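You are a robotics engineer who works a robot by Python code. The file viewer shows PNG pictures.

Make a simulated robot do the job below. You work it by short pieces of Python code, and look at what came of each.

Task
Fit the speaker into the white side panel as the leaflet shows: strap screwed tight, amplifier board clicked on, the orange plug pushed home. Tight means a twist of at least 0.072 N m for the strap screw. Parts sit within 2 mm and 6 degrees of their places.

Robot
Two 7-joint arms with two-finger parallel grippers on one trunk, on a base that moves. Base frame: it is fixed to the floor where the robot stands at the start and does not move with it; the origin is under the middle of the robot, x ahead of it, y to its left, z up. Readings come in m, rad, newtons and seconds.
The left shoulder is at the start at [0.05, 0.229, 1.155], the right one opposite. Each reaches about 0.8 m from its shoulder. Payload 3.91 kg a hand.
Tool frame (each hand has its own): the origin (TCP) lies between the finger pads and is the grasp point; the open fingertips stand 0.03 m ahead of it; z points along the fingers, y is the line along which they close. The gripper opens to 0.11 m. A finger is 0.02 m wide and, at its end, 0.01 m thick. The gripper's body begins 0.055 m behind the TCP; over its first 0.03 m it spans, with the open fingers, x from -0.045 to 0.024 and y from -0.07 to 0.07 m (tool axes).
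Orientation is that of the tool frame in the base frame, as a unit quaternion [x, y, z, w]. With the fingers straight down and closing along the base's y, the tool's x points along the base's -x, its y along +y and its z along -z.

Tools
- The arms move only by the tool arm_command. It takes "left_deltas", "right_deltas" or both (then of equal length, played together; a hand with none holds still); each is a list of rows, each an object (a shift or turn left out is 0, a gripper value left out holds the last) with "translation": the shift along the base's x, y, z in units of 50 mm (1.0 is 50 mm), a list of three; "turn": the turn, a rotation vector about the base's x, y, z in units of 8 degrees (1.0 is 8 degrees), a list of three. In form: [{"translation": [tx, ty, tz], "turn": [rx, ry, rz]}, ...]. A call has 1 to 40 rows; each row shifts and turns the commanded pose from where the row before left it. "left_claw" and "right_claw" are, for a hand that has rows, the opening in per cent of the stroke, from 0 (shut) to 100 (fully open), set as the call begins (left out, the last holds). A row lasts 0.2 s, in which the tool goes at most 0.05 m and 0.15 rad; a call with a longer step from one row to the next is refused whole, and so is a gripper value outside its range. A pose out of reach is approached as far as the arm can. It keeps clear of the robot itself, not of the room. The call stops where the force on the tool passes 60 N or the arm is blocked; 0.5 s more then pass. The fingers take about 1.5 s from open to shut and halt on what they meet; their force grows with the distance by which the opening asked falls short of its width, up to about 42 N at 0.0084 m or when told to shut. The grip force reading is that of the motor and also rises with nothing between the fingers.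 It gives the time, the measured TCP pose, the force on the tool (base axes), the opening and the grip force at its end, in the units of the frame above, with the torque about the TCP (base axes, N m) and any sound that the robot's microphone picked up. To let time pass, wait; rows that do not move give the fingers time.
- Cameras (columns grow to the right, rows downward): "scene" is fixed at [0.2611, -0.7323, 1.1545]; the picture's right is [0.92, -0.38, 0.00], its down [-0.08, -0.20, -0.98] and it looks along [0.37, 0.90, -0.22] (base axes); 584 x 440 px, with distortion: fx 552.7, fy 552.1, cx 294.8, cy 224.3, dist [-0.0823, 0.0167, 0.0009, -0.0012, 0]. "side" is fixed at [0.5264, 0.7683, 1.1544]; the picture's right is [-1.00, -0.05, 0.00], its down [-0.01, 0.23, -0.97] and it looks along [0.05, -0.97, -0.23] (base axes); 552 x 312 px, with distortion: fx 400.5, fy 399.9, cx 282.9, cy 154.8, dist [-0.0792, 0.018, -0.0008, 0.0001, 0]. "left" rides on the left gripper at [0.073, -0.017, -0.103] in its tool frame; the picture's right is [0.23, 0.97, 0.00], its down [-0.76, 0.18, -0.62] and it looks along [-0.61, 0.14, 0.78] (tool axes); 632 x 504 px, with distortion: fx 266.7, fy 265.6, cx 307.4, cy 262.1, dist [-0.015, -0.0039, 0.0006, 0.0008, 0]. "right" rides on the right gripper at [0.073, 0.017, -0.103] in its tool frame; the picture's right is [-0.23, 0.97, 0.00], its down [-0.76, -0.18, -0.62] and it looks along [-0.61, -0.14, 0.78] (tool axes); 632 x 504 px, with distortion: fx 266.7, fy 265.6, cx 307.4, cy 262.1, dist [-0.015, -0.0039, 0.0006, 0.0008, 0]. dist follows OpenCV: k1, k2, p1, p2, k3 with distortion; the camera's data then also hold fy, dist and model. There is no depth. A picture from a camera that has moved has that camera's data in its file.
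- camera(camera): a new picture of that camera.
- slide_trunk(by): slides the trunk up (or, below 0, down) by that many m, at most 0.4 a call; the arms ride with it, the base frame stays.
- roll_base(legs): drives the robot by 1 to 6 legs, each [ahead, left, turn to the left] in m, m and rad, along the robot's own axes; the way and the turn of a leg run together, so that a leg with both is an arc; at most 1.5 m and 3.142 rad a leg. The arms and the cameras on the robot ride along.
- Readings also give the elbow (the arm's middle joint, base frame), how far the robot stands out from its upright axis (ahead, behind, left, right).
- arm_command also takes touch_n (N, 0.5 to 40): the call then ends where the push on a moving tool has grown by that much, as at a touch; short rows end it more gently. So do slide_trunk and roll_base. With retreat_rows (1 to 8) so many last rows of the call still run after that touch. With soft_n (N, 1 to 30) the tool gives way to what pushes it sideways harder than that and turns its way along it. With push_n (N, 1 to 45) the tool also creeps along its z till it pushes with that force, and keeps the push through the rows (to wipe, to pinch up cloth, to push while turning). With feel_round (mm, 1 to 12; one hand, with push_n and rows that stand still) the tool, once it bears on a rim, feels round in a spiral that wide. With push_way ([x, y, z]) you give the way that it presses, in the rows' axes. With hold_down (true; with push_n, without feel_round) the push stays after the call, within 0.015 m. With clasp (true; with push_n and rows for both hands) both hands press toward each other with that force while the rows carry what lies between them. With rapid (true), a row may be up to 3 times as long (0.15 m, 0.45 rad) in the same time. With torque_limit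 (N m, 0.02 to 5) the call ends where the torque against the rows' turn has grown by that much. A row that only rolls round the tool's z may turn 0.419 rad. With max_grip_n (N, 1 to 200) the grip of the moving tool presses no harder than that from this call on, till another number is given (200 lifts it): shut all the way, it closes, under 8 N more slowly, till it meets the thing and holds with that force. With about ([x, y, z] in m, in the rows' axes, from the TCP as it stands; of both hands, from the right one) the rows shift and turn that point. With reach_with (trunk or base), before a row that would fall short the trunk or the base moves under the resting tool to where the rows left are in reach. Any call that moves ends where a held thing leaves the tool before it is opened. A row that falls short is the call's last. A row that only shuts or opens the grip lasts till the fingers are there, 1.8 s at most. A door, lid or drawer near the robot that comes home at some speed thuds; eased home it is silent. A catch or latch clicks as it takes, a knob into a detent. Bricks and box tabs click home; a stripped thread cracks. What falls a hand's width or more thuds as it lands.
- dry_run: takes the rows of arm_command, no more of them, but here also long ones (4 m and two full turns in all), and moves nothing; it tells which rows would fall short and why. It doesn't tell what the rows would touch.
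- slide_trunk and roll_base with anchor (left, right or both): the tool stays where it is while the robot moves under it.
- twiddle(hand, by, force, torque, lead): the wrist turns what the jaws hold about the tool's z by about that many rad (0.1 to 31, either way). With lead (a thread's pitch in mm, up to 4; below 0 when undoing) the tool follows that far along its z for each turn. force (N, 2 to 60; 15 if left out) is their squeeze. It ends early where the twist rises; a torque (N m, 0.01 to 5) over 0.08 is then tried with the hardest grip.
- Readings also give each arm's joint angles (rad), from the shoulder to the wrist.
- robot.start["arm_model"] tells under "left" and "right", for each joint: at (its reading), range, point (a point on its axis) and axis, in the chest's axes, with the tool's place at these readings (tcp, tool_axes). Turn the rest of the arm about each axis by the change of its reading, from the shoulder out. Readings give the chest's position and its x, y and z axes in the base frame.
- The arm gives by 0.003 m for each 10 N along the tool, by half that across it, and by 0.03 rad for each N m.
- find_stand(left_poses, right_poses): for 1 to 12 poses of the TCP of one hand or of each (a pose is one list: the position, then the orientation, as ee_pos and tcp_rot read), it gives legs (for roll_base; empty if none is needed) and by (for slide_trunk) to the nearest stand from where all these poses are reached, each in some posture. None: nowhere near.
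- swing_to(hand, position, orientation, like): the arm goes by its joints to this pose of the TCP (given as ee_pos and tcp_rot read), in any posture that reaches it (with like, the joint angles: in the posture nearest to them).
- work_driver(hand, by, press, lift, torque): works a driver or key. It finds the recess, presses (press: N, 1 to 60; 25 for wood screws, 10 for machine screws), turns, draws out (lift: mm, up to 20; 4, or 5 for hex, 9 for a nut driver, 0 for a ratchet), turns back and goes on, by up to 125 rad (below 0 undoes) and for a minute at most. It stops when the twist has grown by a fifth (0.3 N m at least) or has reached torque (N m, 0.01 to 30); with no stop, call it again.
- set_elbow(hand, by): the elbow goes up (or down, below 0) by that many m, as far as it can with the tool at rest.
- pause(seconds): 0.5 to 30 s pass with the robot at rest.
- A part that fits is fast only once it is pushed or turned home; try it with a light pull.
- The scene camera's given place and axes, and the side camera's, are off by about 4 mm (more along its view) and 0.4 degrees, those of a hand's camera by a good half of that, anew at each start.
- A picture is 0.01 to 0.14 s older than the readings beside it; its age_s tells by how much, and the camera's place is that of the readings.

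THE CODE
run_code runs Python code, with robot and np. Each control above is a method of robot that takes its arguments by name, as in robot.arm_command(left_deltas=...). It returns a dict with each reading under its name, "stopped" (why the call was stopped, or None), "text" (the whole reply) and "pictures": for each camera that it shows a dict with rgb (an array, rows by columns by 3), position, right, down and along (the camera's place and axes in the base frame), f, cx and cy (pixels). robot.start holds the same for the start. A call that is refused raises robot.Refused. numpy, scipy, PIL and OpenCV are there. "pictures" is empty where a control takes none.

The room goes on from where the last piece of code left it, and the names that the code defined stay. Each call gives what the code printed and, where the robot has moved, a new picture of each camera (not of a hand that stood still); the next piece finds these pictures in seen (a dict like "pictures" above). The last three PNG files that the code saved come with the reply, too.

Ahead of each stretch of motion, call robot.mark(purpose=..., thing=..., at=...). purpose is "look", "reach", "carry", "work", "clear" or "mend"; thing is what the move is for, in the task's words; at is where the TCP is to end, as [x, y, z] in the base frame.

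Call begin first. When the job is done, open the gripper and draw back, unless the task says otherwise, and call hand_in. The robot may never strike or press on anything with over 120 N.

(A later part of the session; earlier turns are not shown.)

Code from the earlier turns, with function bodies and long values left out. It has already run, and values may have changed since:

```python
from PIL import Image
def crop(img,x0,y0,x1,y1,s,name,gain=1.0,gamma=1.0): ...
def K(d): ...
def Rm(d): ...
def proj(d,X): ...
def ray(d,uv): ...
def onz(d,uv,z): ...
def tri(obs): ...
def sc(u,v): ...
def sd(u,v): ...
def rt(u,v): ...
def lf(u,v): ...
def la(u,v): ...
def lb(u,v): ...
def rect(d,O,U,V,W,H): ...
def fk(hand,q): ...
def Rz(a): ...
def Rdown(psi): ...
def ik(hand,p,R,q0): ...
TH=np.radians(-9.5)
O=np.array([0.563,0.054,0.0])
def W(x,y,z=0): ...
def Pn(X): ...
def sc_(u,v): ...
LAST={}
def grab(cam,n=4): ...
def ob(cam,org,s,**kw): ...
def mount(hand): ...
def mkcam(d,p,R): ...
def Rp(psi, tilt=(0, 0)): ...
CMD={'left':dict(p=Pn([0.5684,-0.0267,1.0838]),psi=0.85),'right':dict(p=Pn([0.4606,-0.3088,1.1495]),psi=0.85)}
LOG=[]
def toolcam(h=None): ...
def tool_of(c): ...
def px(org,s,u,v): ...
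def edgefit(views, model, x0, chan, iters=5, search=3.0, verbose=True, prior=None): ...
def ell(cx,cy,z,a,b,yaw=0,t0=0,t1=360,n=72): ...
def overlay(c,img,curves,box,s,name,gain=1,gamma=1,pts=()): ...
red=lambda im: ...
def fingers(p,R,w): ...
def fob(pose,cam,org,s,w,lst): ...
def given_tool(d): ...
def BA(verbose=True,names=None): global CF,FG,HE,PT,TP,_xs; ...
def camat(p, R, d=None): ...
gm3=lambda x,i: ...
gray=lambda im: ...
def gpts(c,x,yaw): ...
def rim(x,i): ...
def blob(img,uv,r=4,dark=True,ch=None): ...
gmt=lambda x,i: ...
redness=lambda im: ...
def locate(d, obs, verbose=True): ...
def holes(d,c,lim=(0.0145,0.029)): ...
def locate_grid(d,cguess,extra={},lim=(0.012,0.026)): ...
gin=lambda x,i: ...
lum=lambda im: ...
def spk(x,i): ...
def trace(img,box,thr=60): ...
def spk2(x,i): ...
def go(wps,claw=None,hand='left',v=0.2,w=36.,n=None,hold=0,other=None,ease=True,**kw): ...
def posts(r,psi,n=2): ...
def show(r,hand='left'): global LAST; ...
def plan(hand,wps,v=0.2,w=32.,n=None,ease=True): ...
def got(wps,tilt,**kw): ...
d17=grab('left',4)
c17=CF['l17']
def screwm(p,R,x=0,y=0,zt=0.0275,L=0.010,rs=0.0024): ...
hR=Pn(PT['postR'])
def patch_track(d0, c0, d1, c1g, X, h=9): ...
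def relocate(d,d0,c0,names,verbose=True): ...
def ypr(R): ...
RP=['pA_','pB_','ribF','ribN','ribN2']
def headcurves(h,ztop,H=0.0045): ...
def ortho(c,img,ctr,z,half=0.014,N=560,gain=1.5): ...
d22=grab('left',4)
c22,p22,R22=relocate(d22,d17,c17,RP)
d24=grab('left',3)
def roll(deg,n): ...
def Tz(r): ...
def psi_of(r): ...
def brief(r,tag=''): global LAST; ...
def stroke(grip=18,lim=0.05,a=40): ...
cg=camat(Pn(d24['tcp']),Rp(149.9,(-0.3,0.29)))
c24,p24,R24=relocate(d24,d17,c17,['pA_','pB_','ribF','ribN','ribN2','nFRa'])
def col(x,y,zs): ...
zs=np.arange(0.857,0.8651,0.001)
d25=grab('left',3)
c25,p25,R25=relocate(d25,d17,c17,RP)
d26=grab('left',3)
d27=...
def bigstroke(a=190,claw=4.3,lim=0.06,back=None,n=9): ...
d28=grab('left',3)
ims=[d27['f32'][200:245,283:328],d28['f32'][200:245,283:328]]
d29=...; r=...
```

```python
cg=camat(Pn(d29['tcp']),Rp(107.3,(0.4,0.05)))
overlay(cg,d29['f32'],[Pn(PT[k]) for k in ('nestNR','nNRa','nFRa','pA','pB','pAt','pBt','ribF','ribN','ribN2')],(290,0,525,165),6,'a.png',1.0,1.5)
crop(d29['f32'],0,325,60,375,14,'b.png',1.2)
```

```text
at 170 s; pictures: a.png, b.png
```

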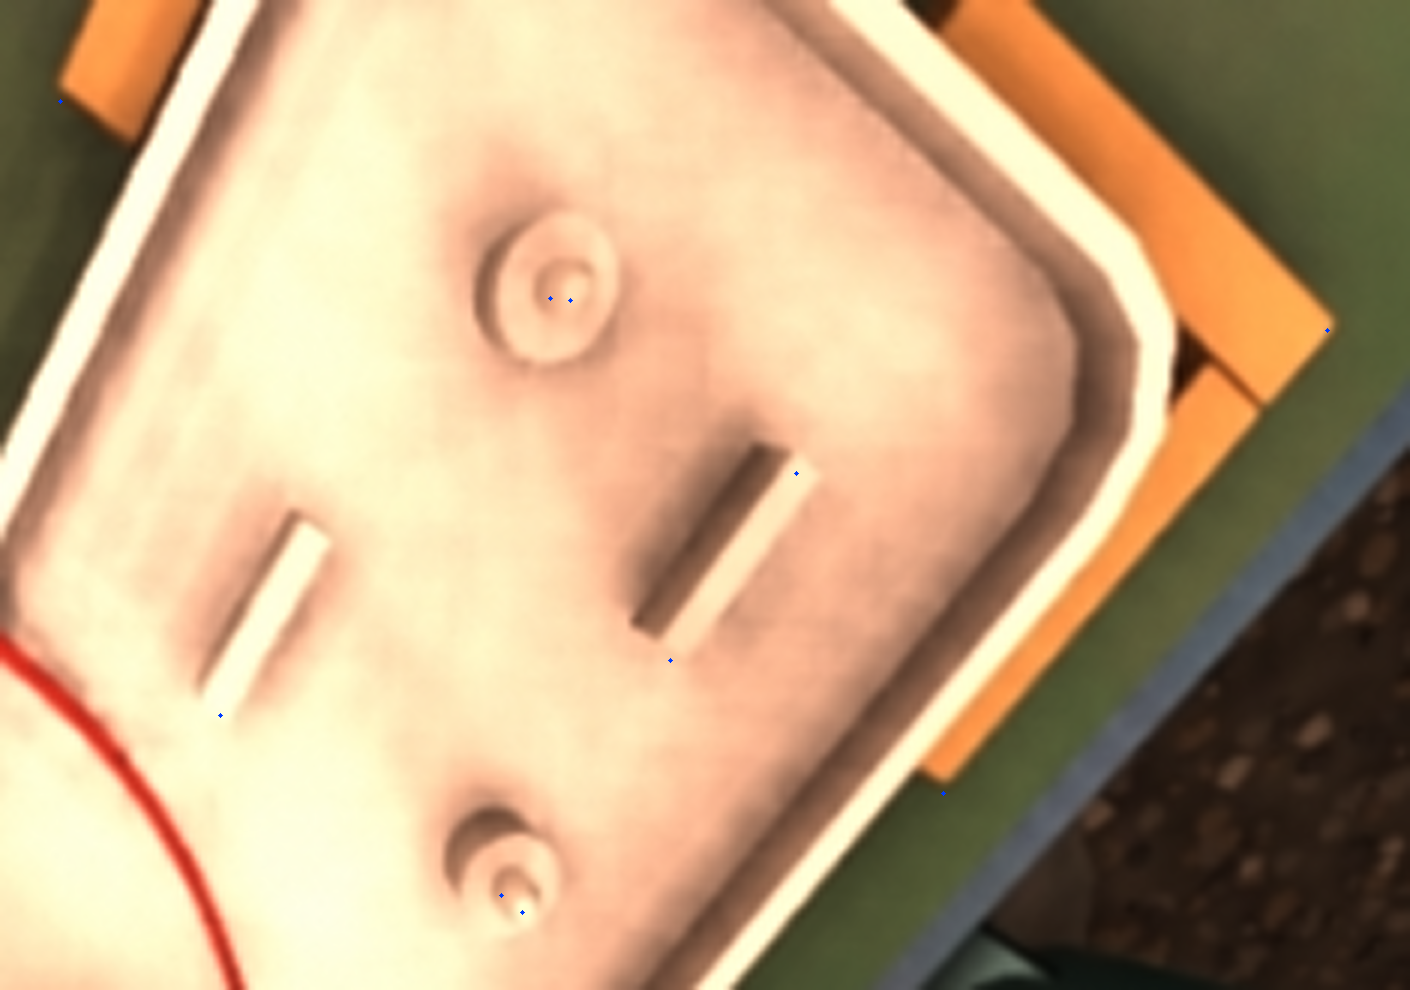

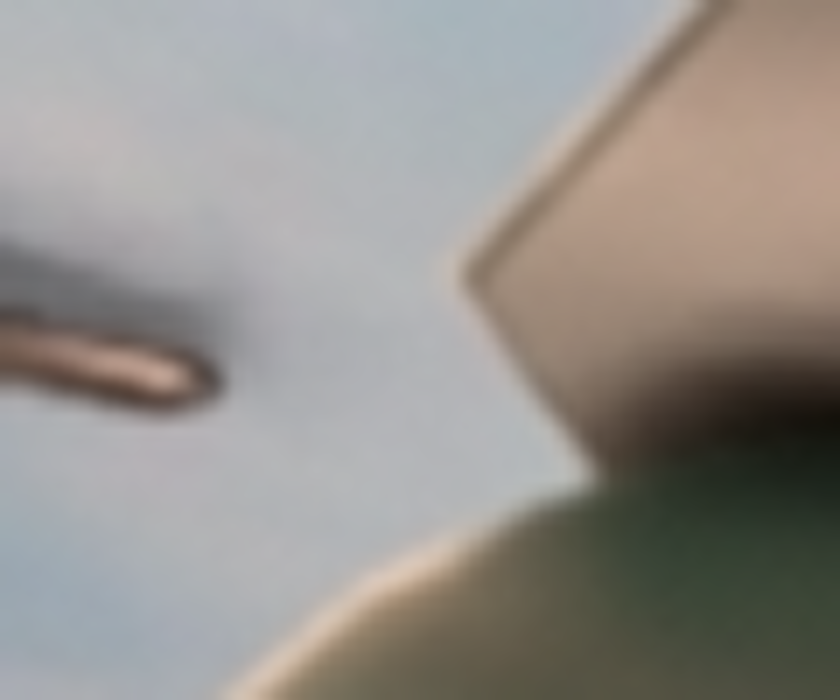

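```python
o={k:px((290,0),6,*v) for k,v in dict(nestNR=(1336,322),nNRa=(944,786),nFRa=(57,88),pB=(558,287),pA=(511,883),pAt=(527,903),pBt=(578,288)).items()}
c29,p29,R29=locate(d29,o)
def headz(c,uv,h):
    zs=np.arange(0.855,0.87,0.00005); e=np.linalg.norm(proj(c,O+np.c_[0*zs+h[0],0*zs+h[1],zs]@Rz(TH).T)-uv,axis=1); return zs[e.argmin()],e.min()
Image.fromarray(np.concatenate([ortho(c22,d22['f32'],hR,0.862),ortho(c29,d29['f32'],hR,0.862,gain=1.0)],1)).save('a.png')
zs=np.arange(0.857,0.8651,0.001)
overlay(c29,d29['f32'],[col(hR[0],hR[1],zs),col(hR[0],hR[1]-0.009,zs),ell(hR[0],hR[1],0.857,.0042,.0042,0,n=24),ell(hR[0],hR[1]-0.009,0.857,.0018,.0018,0,n=12)],(285,195,330,240),22,'b.png',1.0,1.3)
```

```text
tool [-0.0005 -0.0484  0.8916] [107.3429   0.387    0.0904] res [[-0.1, -0.3], [0.9, -0.1], [1.3, -0.0], [-0.2, -0.1], [-0.8, 0.7], [0.0, 0.1], [-0.2, -0.0]]
at 170 s; pictures: a.png, b.png
```

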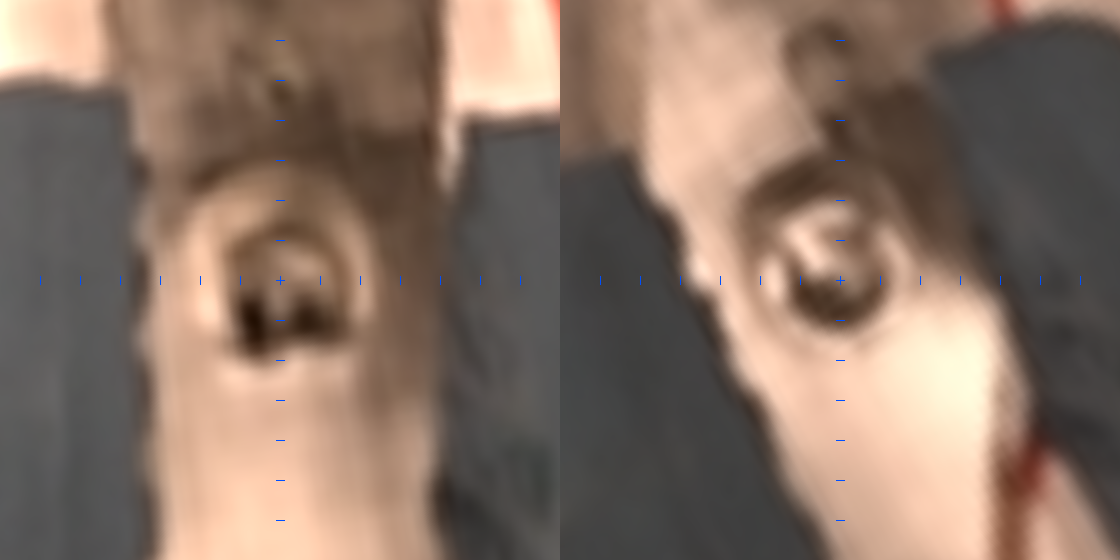

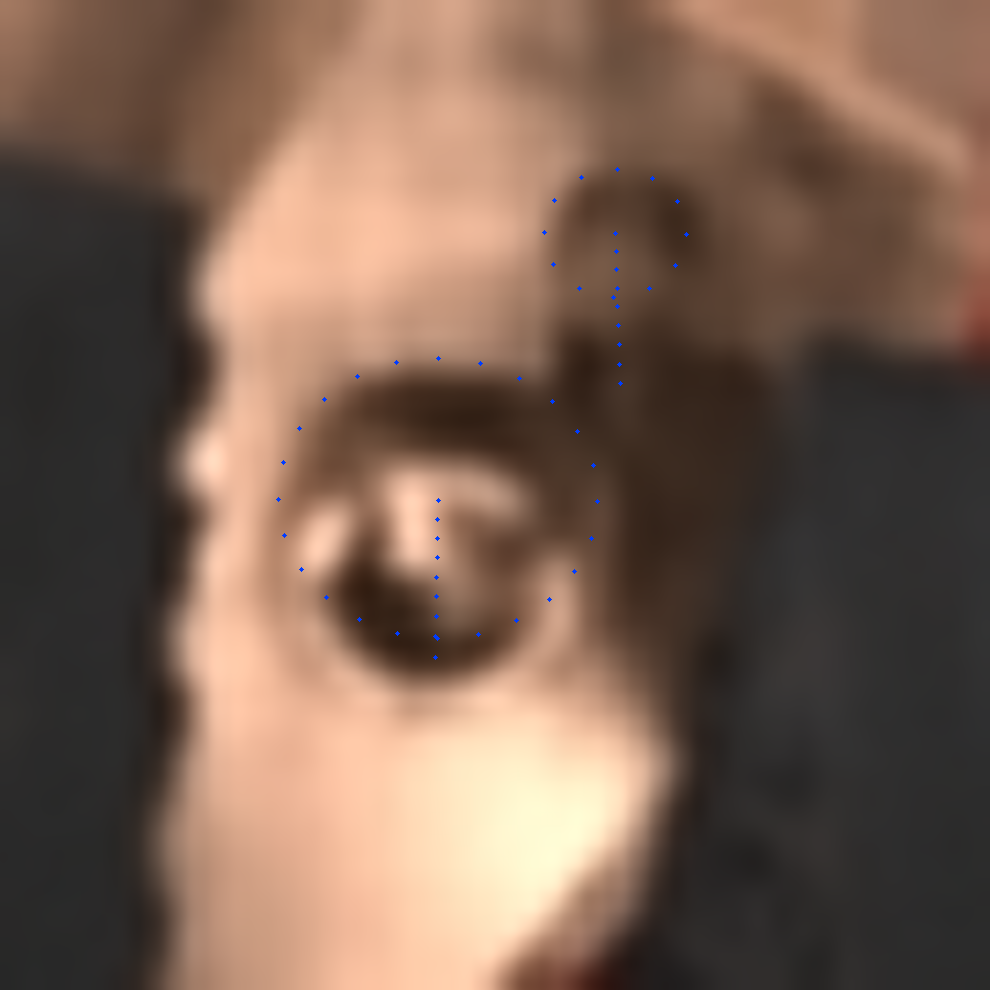

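```python
r=bigstroke(a=112,back=190,n=18,lim=0.055)
if not r['stopped'] and r['wgrip']>0.0065:
    r=bigstroke(a=190,back=190,n=30,lim=0.055)
d30=grab('left',3); crop(d30['f32'],265,180,345,260,12,'a.png',1.1)
```

```text
turn t 171.4 P [-0.0013 -0.0496  0.8913] psi 97.7 F [-0.2  0.2  0.3] Tz -0.01 w 0.004 gf 0.0 stopped in row 4 (left hand): the held thing left the tool; the commanded pose is now the
at 171 s; pictures: scene, left, side, a.png
```

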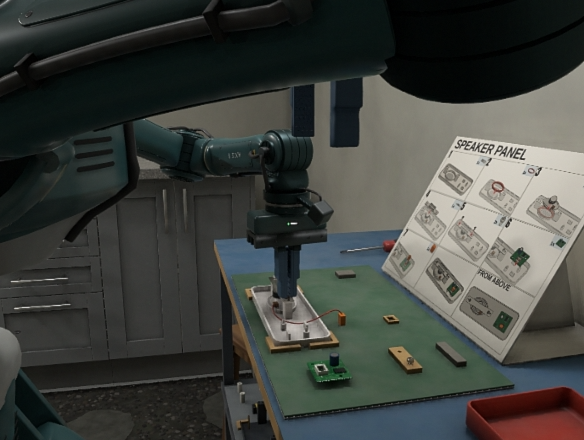

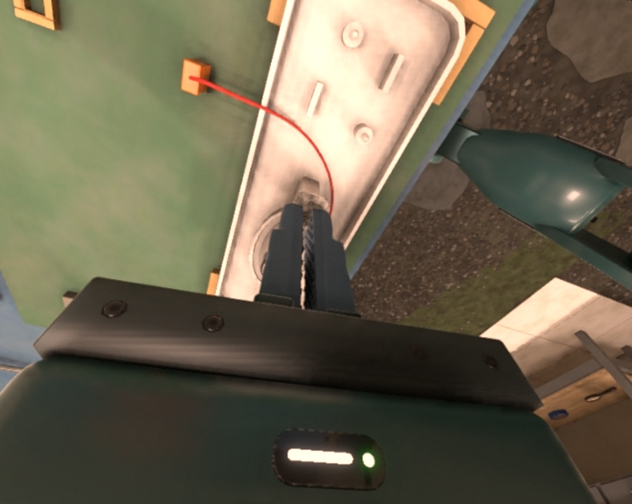

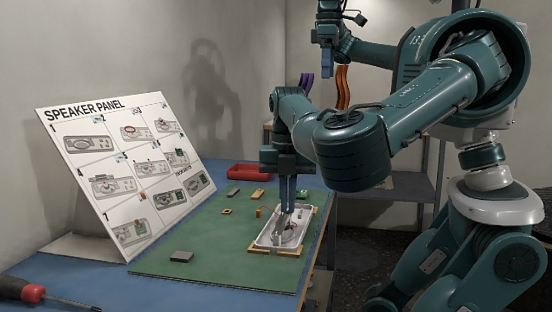

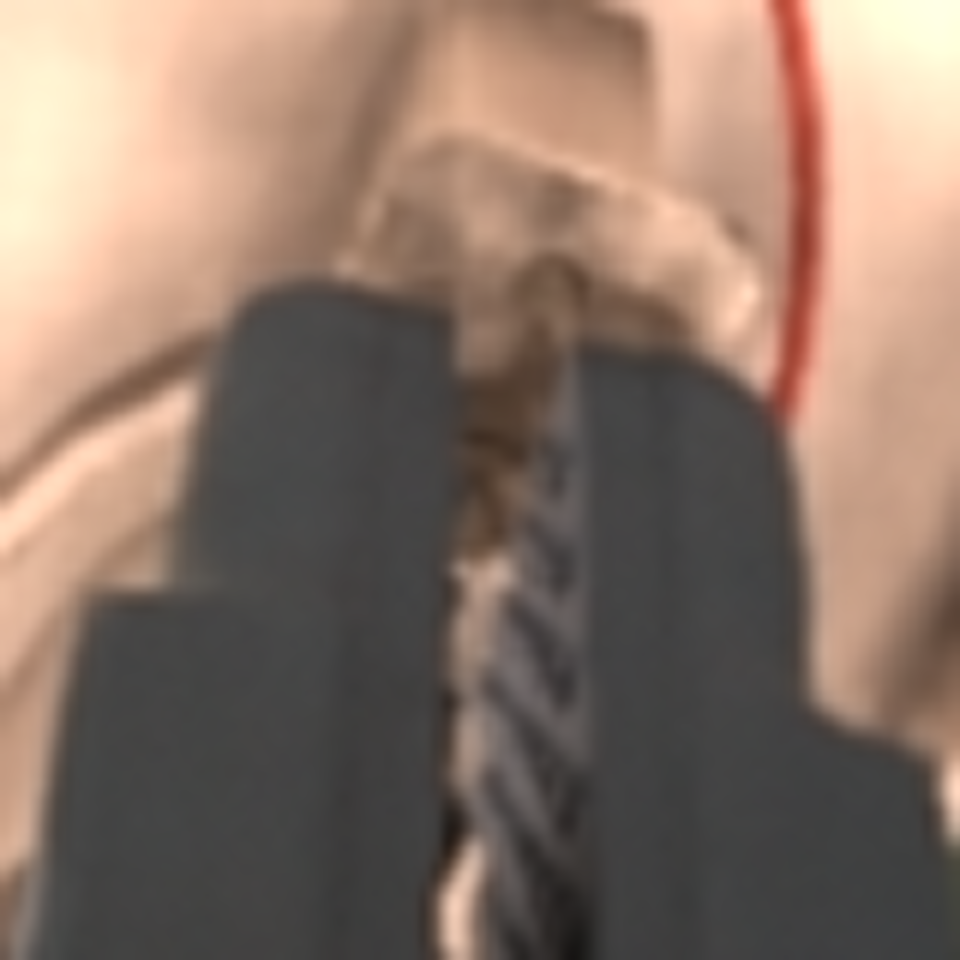

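```python
robot.mark(purpose='work',thing='strap screw',at=W(-0.0007,-0.0486,0.8893).tolist())
r=robot.arm_command(left_deltas=[{}],left_claw=12); brief(r)
CMD['left']=dict(p=np.array([-0.0007,-0.0486,0.8916]),psi=97.7)
r=go([(-0.0007,-0.0486,0.8893,105)],n=2)
def short(a=30,lim=0.055,n=5,claw=4.3):
    r=robot.arm_command(left_deltas=[{}]+roll(-a,n),left_claw=claw,torque_limit=lim); brief(r,'turn')
    if r['stopped']: CMD['left']['psi']=psi_of(r); return r
    r2=robot.arm_command(left_deltas=[{}]+roll(a,2),left_claw=11); LAST.update(r2)
    return r2
for i in range(7):
    r=short()
    if r['stopped']: print(r['stopped']); break
d31=grab('left',3); crop(d31['f32'],265,180,345,260,12,'a.png',1.1)
```

```text
t 171.9 P [-0.0013 -0.0495  0.8912] psi 97.9 F [ 0.4 -0.3 -0.2] Tz -0.01 w 0.013 gf 0.1  
t 172.8 | P [-0.0004 -0.0483  0.8886] yaw,tx,ty [105.34   0.25  -0.03] F [0.4 0.7 0.2] T [-0.01 -0.02  0.02] w 0.013 gf 0.0
    left joints allow a turn about the tool's z of: [2.793, -3.316]
   cmd [ -0.0007  -0.0486   0.8893 105.    ] read-cmd mm [ 0.3  0.3 -0.7]
turn t 174.6 P [-0.0007 -0.0487  0.8887] psi 74.9 F [ 0.3  0.  -0.4] Tz 0.06 w 0.0077 gf 32.6  
turn t 177.7 P [-0.0004 -0.0484  0.889 ] psi 74.7 F [ 0.6  0.  -0.1] Tz 0.0 w 0.0079 gf 30.8  
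turn t 181.4 P [-0.0003 -0.0482  0.8889] psi 75.2 F [ 0.6 -0.3  0.1] Tz -0.01 w 0.0073 gf 31.8 stopped in row 6 (left hand): the torque grew by the amount asked; the commanded pose is n 
stopped in row 6 (left hand): the torque grew by the amount asked; the commanded pose is now the measured one
at 181 s; pictures: scene, left, side, a.png
```

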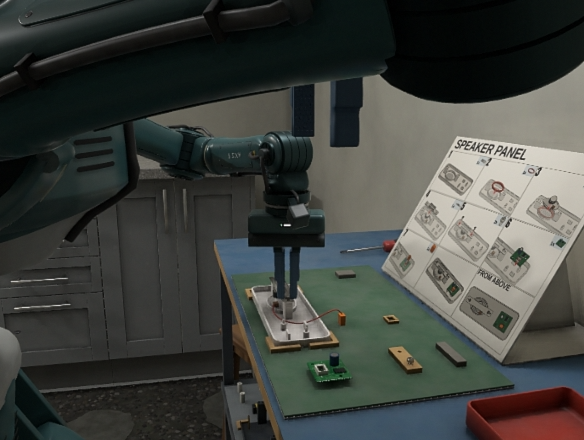

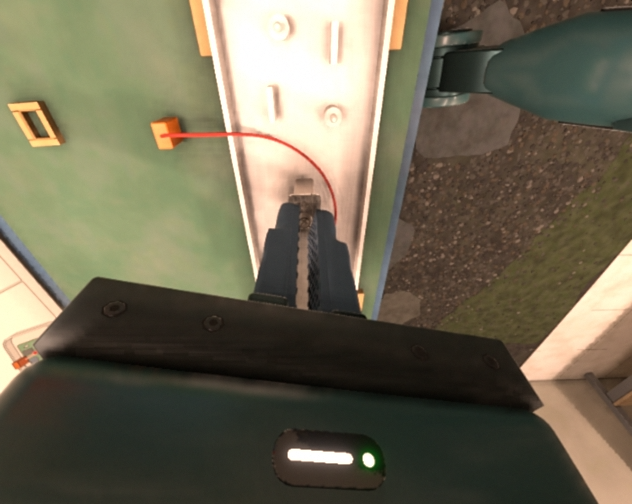

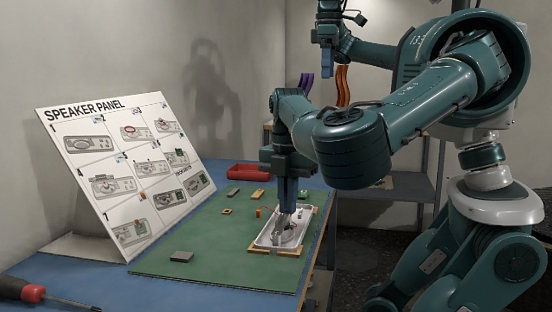

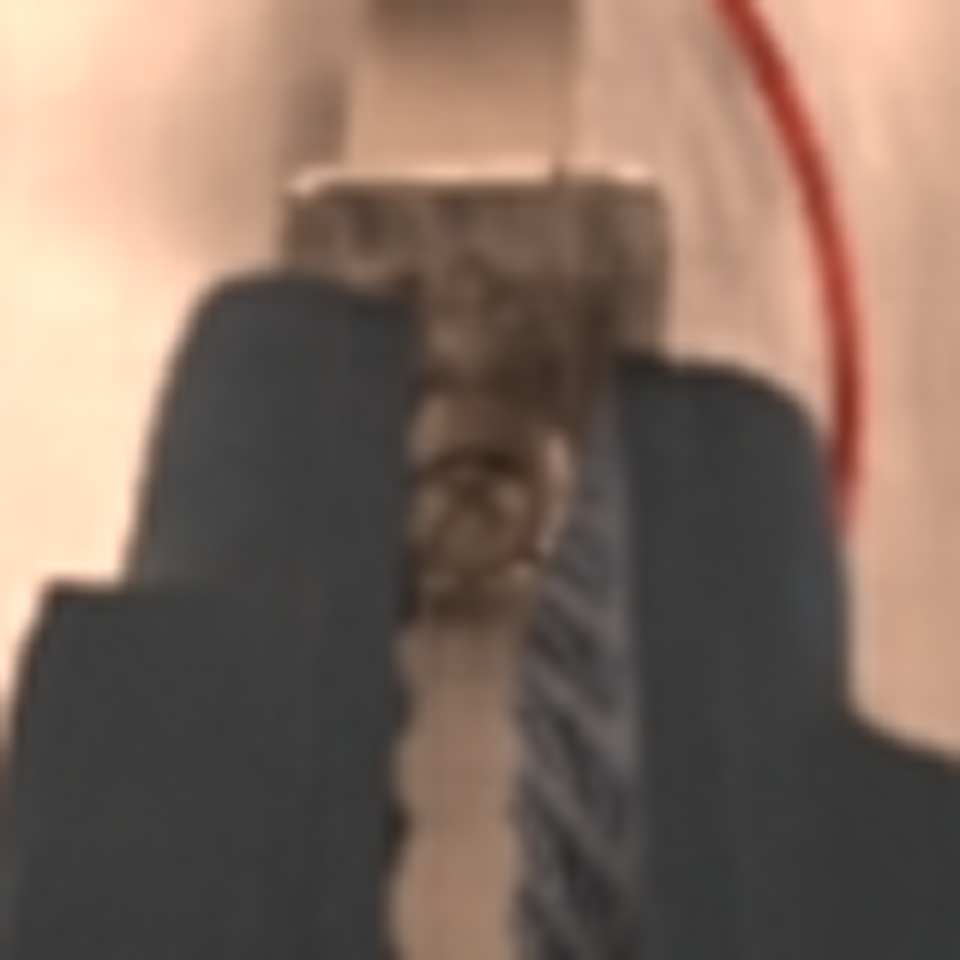

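```python
def wind(to=105):
    a=to-CMD['left']['psi']
    r=robot.arm_command(left_deltas=[{}]+roll(a,max(1,int(np.ceil(abs(a)/20)))),left_claw=11); LAST.update(r); CMD['left']['psi']=to; return r
wind()
for i in range(7):
    r=short(a=29,lim=0.06,n=6)
    if r['stopped']: print(r['stopped']); break
print({k:v for k,v in r.items() if 'sound' in k or 'mic' in k})
```

```text
turn t 184.7 P [-0.0002 -0.0481  0.8889] psi 75.9 F [0.3 0.2 0.4] Tz -0.03 w 0.0077 gf 31.6  
turn t 188.1 P [-0.0005 -0.0485  0.8889] psi 76.2 F [-0.5 -0.3  0.4] Tz 0.02 w 0.0072 gf 31.0  
turn t 191.3 P [-0.0005 -0.0486  0.8888] psi 76.0 F [ 1.3  0.2 -0.3] Tz -0.07 w 0.0075 gf 15.9  
turn t 194.7 P [-0.0003 -0.0484  0.8891] psi 76.1 F [0.7 0.5 0.9] Tz 0.0 w 0.0071 gf 31.8  
turn t 197.3 P [-0.0003 -0.0481  0.8886] psi 95.1 F [ 0.1 -0.7  0.1] Tz -0.02 w 0.0072 gf 31.2 stopped in row 4 (left hand): the torque grew by the amount asked; the commanded pose is n 
stopped in row 4 (left hand): the torque grew by the amount asked; the commanded pose is now the measured one
{}
at 197 s; pictures: scene, left, side
```

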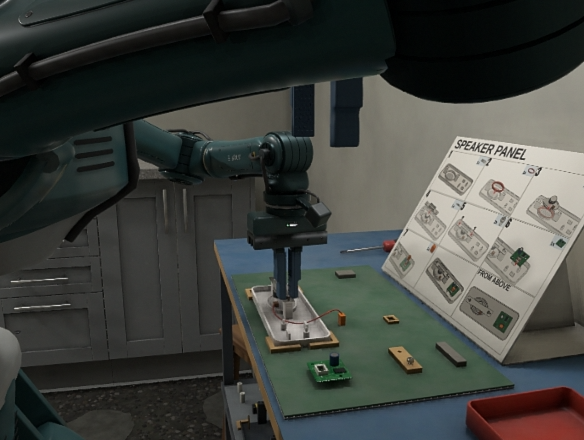

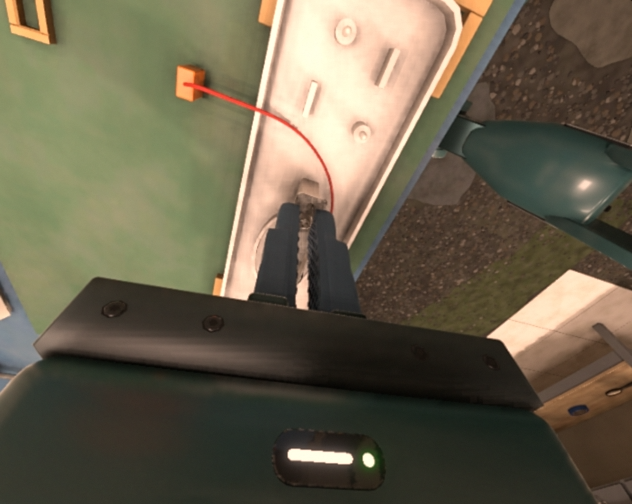

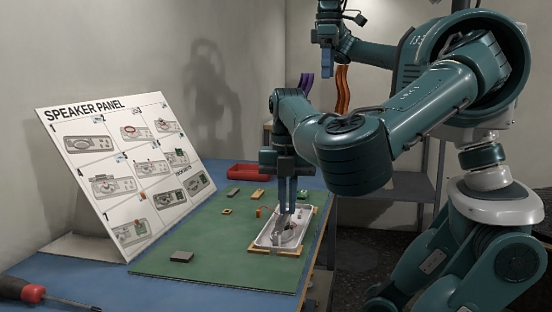

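```python
r=robot.arm_command(left_deltas=roll(-18,12),torque_limit=0.10); brief(r,'turn'); print(r['text'].split('\n')[-3:])
CMD['left']['psi']=psi_of(r)
```

```text
turn t 201.6 P [-0.0005 -0.0483  0.8886] psi 77.5 F [-1.   0.7  0.5] Tz 0.08 w 0.0076 gf 33.2  
['chest position: [0.1642, -0.1201, 1.1569]', 'chest axes: [[0.9887, -0.1502, 0.0], [0.1502, 0.9887, 0.0], [0.0, 0.0, 1.0]]', 'stops so far: 1']
at 202 s; pictures: scene, left, side
```

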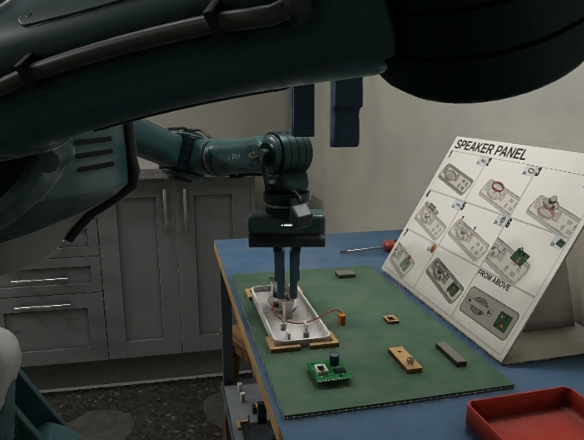

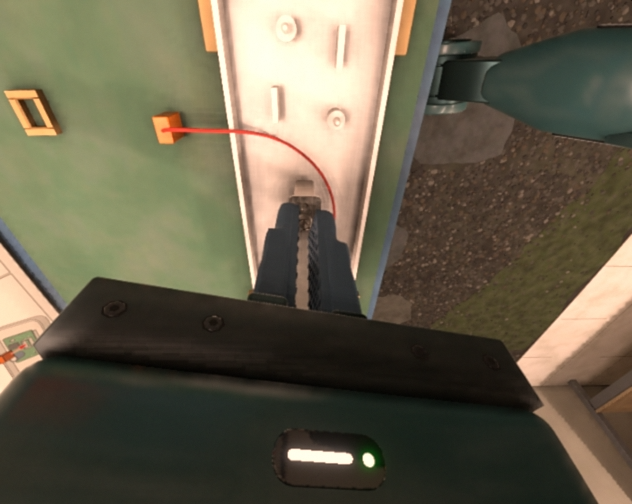

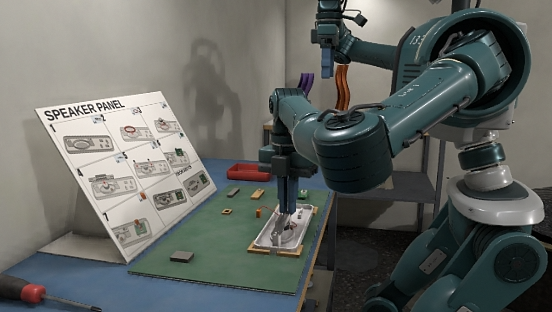

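```python
def twist(n=4):
    v=[]
    for i in range(n):
        r=robot.pause(seconds=0.5); v.append(Tz(r))
    LAST.update(r); print('Tz',v,'mean %.3f'%np.mean(v),'w',r['left_gripper_width'],'gf',r['left_finger_force'],'F',r.get('left_mean force')); return np.mean(v)
twist()
free=[l[1]['left_torque'][2] for l in LOG if l[1]['left_finger_force']<1]; print('free Tz',np.mean(free),np.std(free),len(free))
d32=grab('left',4); crop(d32['f32'],280,195,330,245,18,'a.png',1.6)
```

```text
Tz [0.03, 0.02, 0.03, 0.06] mean 0.035 w 0.0076 gf 33.2 F [-0.15, 0.12, -0.11]
free Tz 0.004545454545454546 0.022305171175245997 11
at 204 s; pictures: scene, side, a.png
```

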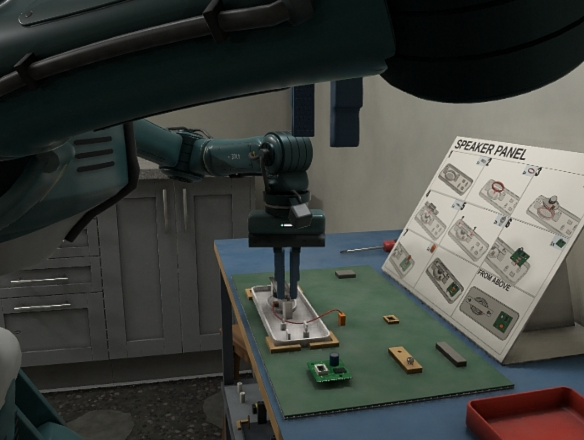

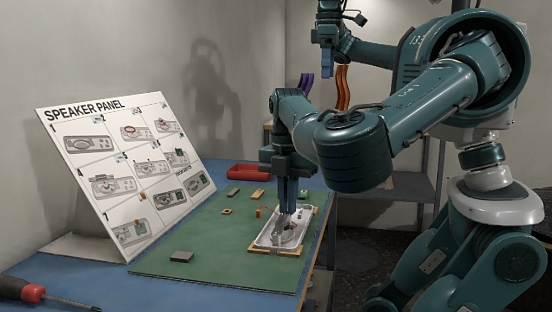

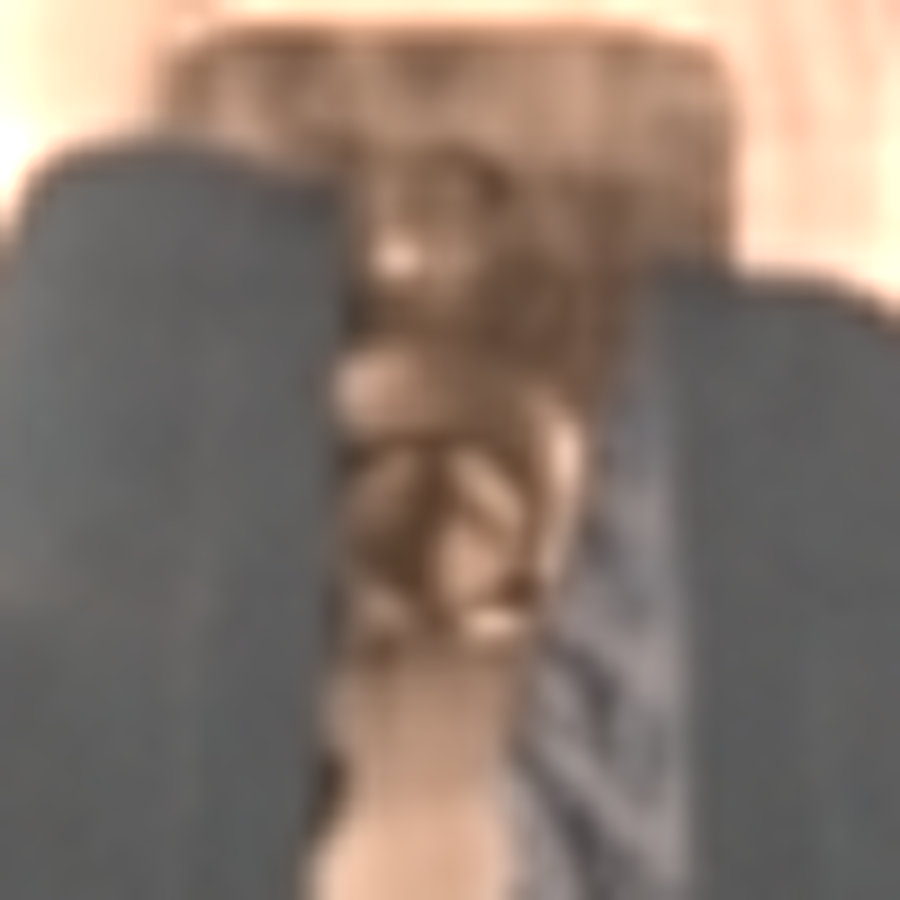

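```python
HI=[]
def headpic():
    d=grab('left',3); HI.append(d['f32'][205:237,289:321]); return d
wind(); headpic()
for i in range(4):
    r=short(a=29,lim=0.10,n=10,claw=0)
    if r['stopped']: print(r['stopped']); break
    headpic()
crop(np.concatenate(HI,1),0,0,32*len(HI),32,9,'a.png',1.1)
```

```text
turn t 208.2 P [-0.0006 -0.048   0.8888] psi 75.7 F [-0.4 -2.8 -0.4] Tz 0.05 w 0.0076 gf 41.9  
turn t 211.0 P [-0.0005 -0.0481  0.8884] psi 100.6 F [-0.4 -0.7  0.3] Tz -0.05 w 0.0073 gf 42.2 stopped in row 4 (left hand): the torque grew by the amount asked; the commanded pose is n 
stopped in row 4 (left hand): the torque grew by the amount asked; the commanded pose is now the measured one
at 211 s; pictures: scene, left, side, a.png
```

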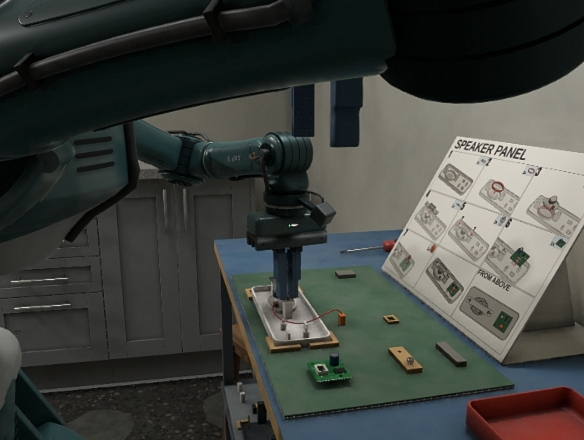

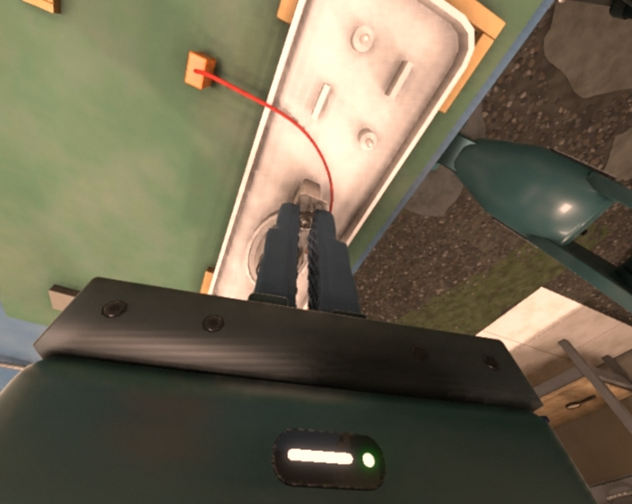

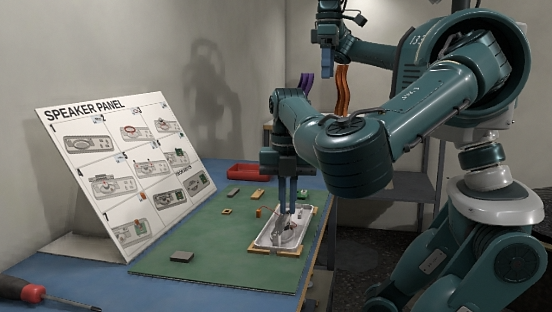

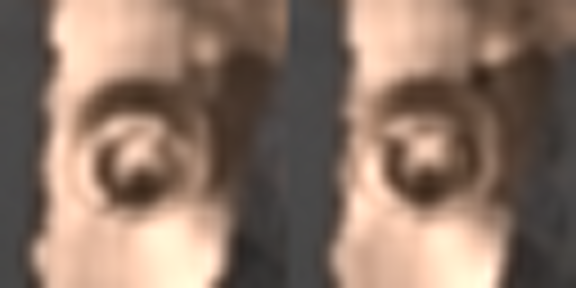

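```python
r=robot.twiddle(hand='left',by=0.42,force=40,torque=0.10,lead=0.75); show(r); print(r['stopped'])
CMD['left']['psi']=psi_of(r)
d=headpic(); crop(np.concatenate(HI,1),0,0,32*len(HI),32,9,'a.png',1.1)
```

```text
t 220.3 | P [-0.0005 -0.048   0.8883] yaw,tx,ty [98.04  0.25 -0.04] F [0.4 0.9 0.5] T [ 0.01 -0.02 -0.01] w 0.0144 gf 0.1
    fingers rolled: 0.017 / strokes: 2 / stopped: the twist at the wrist rose to the torque asked for
the twist at the wrist rose to the torque asked for
at 220 s; pictures: scene, left, side, a.png
```

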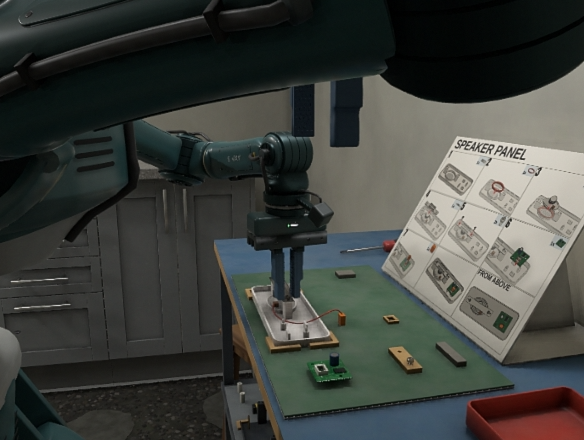

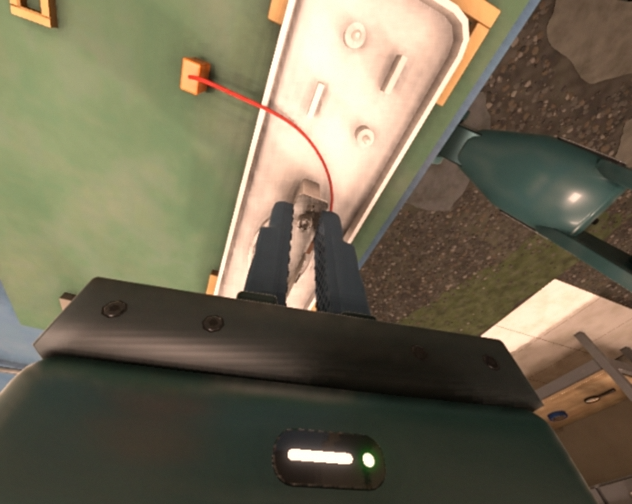

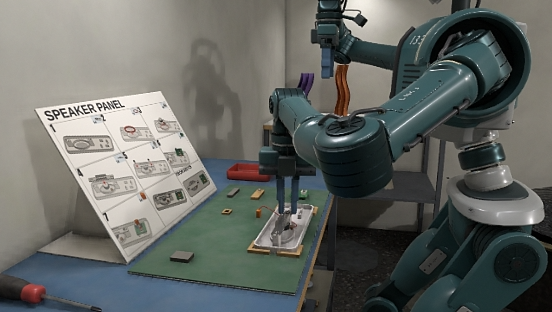

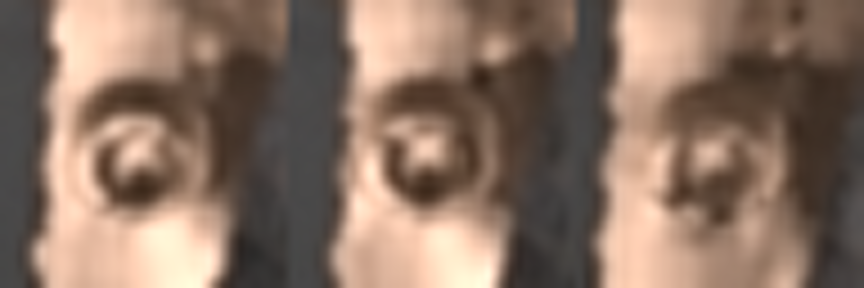

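```python
r=robot.arm_command(left_deltas=[{}],left_claw=0); brief(r,'grip')
for i in range(12):
    r=robot.arm_command(left_deltas=roll(-1.5,1)); brief(r,'step'); CMD['left']['psi']-=1.5
    if Tz(r)>=0.10:
        if twist(3)>=0.095: break
```

```text
grip t 220.9 P [-0.0004 -0.048   0.8883] psi 98.0 F [ 0.6 -0.5 -0.1] Tz 0.01 w 0.0071 gf 41.9  
step t 221.4 P [-0.0004 -0.048   0.8883] psi 96.7 F [0.5 0.3 0.2] Tz 0.09 w 0.007 gf 41.9  
step t 221.8 P [-0.0005 -0.048   0.8883] psi 95.4 F [1.1 0.5 0.2] Tz 0.11 w 0.007 gf 41.7  
Tz [0.06, 0.04, 0.04] mean 0.047 w 0.007 gf 42.0 F [-0.3, -0.26, -0.22]
step t 223.7 P [-0.0005 -0.048   0.8883] psi 94.1 F [0.1 0.6 0. ] Tz 0.15 w 0.007 gf 42.0  
Tz [0.09, 0.05, 0.03] mean 0.057 w 0.007 gf 42.4 F [-0.28, -0.62, 0.41]
step t 225.6 P [-0.0005 -0.048   0.8883] psi 92.3 F [-0.1  0.7  0.2] Tz 0.15 w 0.007 gf 42.1  
Tz [0.03, 0.07, 0.02] mean 0.040 w 0.007 gf 41.9 F [-0.27, -0.18, 0.23]
step t 227.5 P [-0.0005 -0.048   0.8883] psi 90.9 F [-0.9  0.3  0.9] Tz 0.11 w 0.007 gf 42.1  
Tz [0.11, 0.05, 0.07] mean 0.077 w 0.007 gf 41.4 F [-0.08, -0.24, -0.32]
step t 229.4 P [-0.0006 -0.0481  0.8882] psi 89.4 F [ 0.8  0.1 -0.2] Tz 0.14 w 0.007 gf 41.4  
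Tz [0.03, 0.03, 0.08] mean 0.047 w 0.007 gf 42.2 F [-0.07, 0.18, -0.15]
step t 231.3 P [-0.0006 -0.0481  0.8882] psi 88.1 F [-0.8 -0.6  0.9] Tz 0.14 w 0.007 gf 42.6  
Tz [0.05, 0.07, 0.08] mean 0.067 w 0.007 gf 42.0 F [-0.32, -0.29, -0.06]
step t 233.2 P [-0.0006 -0.0482  0.8882] psi 86.3 F [-1.6  0.9  0.4] Tz 0.13 w 0.007 gf 41.8  
Tz [0.04, 0.03, 0.04] mean 0.037 w 0.007 gf 42.4 F [-0.2, -0.43, 0.05]
step t 235.1 P [-0.0006 -0.0482  0.8882] psi 84.9 F [ 0.2  0.1 -0.1] Tz 0.16 w 0.007 gf 42.0  
Tz [0.06, 0.06, 0.06] mean 0.060 w 0.007 gf 42.1 F [-0.01, 0.06, 0.01]
step t 237.0 P [-0.0006 -0.0482  0.8882] psi 83.6 F [-0.6  0.8  1.2] Tz 0.13 w 0.007 gf 41.5  
Tz [0.06, 0.09, 0.03] mean 0.060 w 0.007 gf 41.9 F [-0.33, 0.12, -0.27]
step t 238.9 P [-0.0005 -0.0483  0.8882] psi 81.8 F [0.2 0.2 0.1] Tz 0.1 w 0.0071 gf 42.1  
Tz [0.1, 0.04, 0.05] mean 0.063 w 0.007 gf 42.4 F [-0.2, -0.54, -0.15]
step t 240.8 P [-0.0005 -0.0483  0.8882] psi 80.3 F [-0.1  0.7  1.1] Tz 0.15 w 0.0071 gf 42.2  
Tz [0.05, 0.04, 0.04] mean 0.043 w 0.0071 gf 41.9 F [0.04, -0.1, -0.29]
at 242 s; pictures: scene, left, side
```

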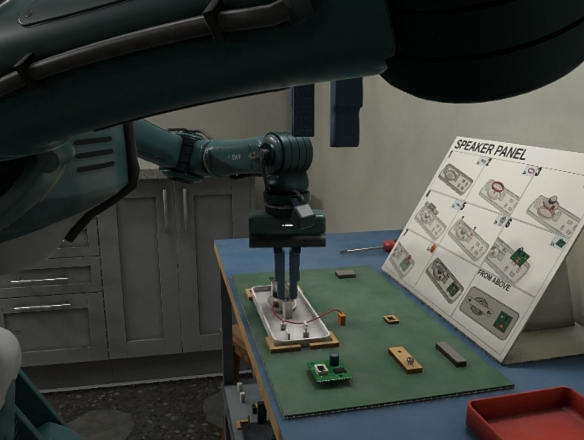

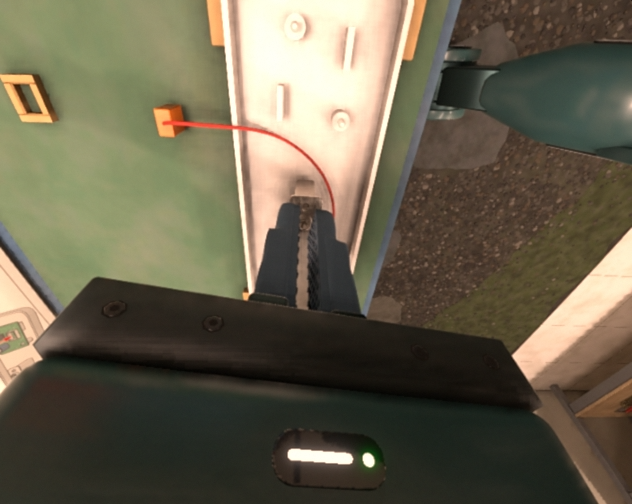

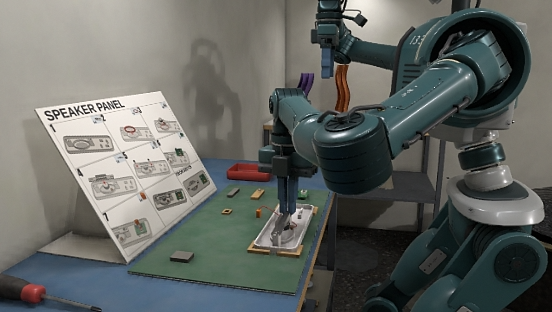

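```python
print(r['text'].split('\n')[-4:])
dA=grab('left',5)
r=robot.arm_command(left_deltas=[{}]+roll(98.04-CMD['left']['psi'],1),left_claw=13.1); brief(r); CMD['left']['psi']=98.04
dB=grab('left',5); HI.append(dB['f32'][205:237,289:321])
crop(np.concatenate([HI[-2],HI[-1],dA['f32'][205:237,289:321]],1),0,0,96,32,15,'a.png',1.3)
```

```text
['stands out: [0.427, 0.295, 0.519, 0.479]', 'chest position: [0.1642, -0.1201, 1.1569]', 'chest axes: [[0.9887, -0.1502, 0.0], [0.1502, 0.9887, 0.0], [0.0, 0.0, 1.0]]', 'stops so far: 1']
 t 243.1 P [-0.0007 -0.0479  0.8882] psi 98.0 F [ 0.4  0.3 -0.3] Tz -0.03 w 0.0141 gf 0.1
at 243 s; pictures: scene, left, side, a.png
```

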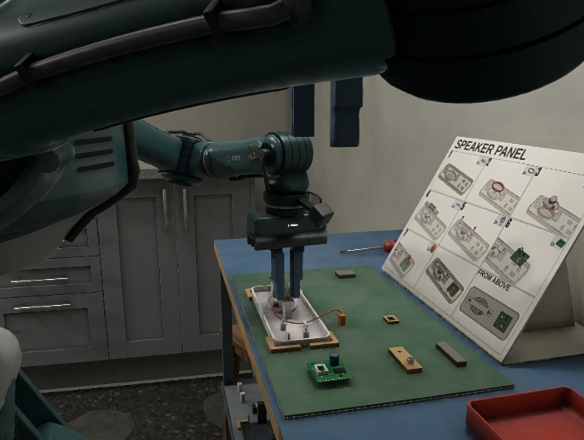

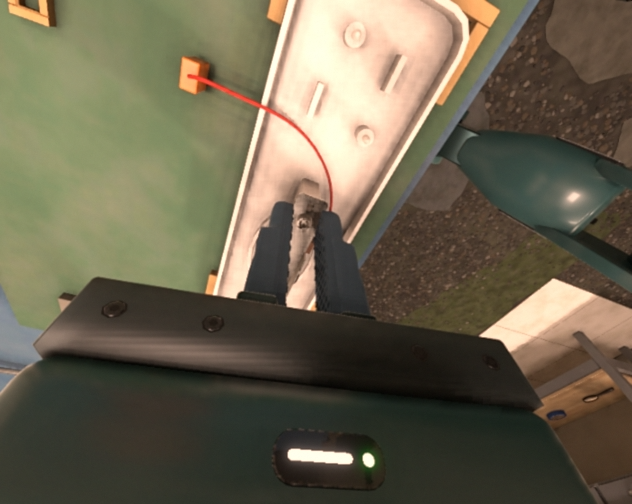

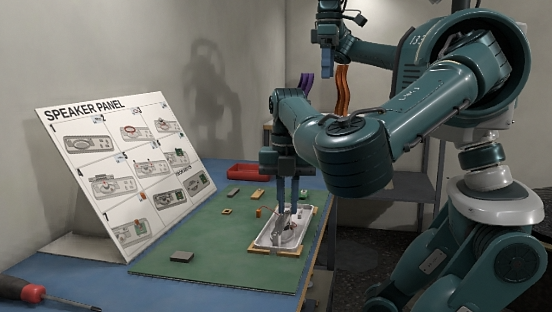

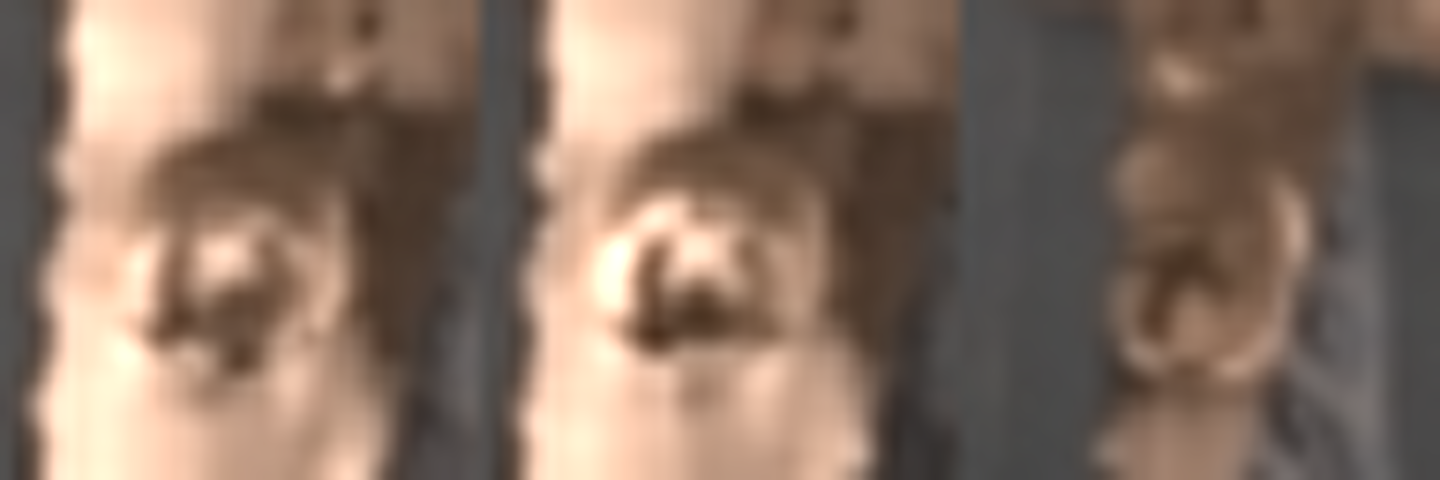

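```python
r=robot.arm_command(left_deltas=roll(105-98.04,1),left_claw=11); brief(r); CMD['left']['psi']=105.
dC=grab('left',5)
r=robot.arm_command(left_deltas=[{}],left_claw=0); brief(r,'grip')
r=robot.arm_command(left_deltas=roll(-29,12),torque_limit=0.17); brief(r,'turn'); print(r['text'].split('\n')[-2:])
CMD['left']['psi']=psi_of(r) if r['stopped'] else 76.
twist(2)
wind(); dD=grab('left',5); brief(LAST)
crop(np.concatenate([HI[0],HI[1],dC['f32'][205:237,289:321],dD['f32'][205:237,289:321]],1),0,0,128,32,12,'a.png',1.2)
```

```text
t 243.9 P [-0.0001 -0.0482  0.8884] psi 104.6 F [-0.4  0.4  0.2] Tz 0.02 w 0.0117 gf 0.0  
grip t 244.5 P [-0.0003 -0.0482  0.8884] psi 105.0 F [-1.  -0.6  0.3] Tz -0.05 w 0.007 gf 41.8  
turn t 248.4 P [-0.0006 -0.0483  0.8883] psi 76.2 F [-0.5  0.1  0.8] Tz 0.18 w 0.0074 gf 41.7  
['chest axes: [[0.9887, -0.1502, 0.0], [0.1502, 0.9887, 0.0], [0.0, 0.0, 1.0]]', 'stops so far: 1']
Tz [0.06, 0.06] mean 0.060 w 0.0074 gf 42.1 F [-0.58, -0.35, -0.26]
 t 250.4 P [-0.0008 -0.0479  0.8882] psi 104.9 F [-1.   0.3 -0.2] Tz 0.01 w 0.0124 gf 0.2
at 250 s; pictures: scene, left, side, a.png
```

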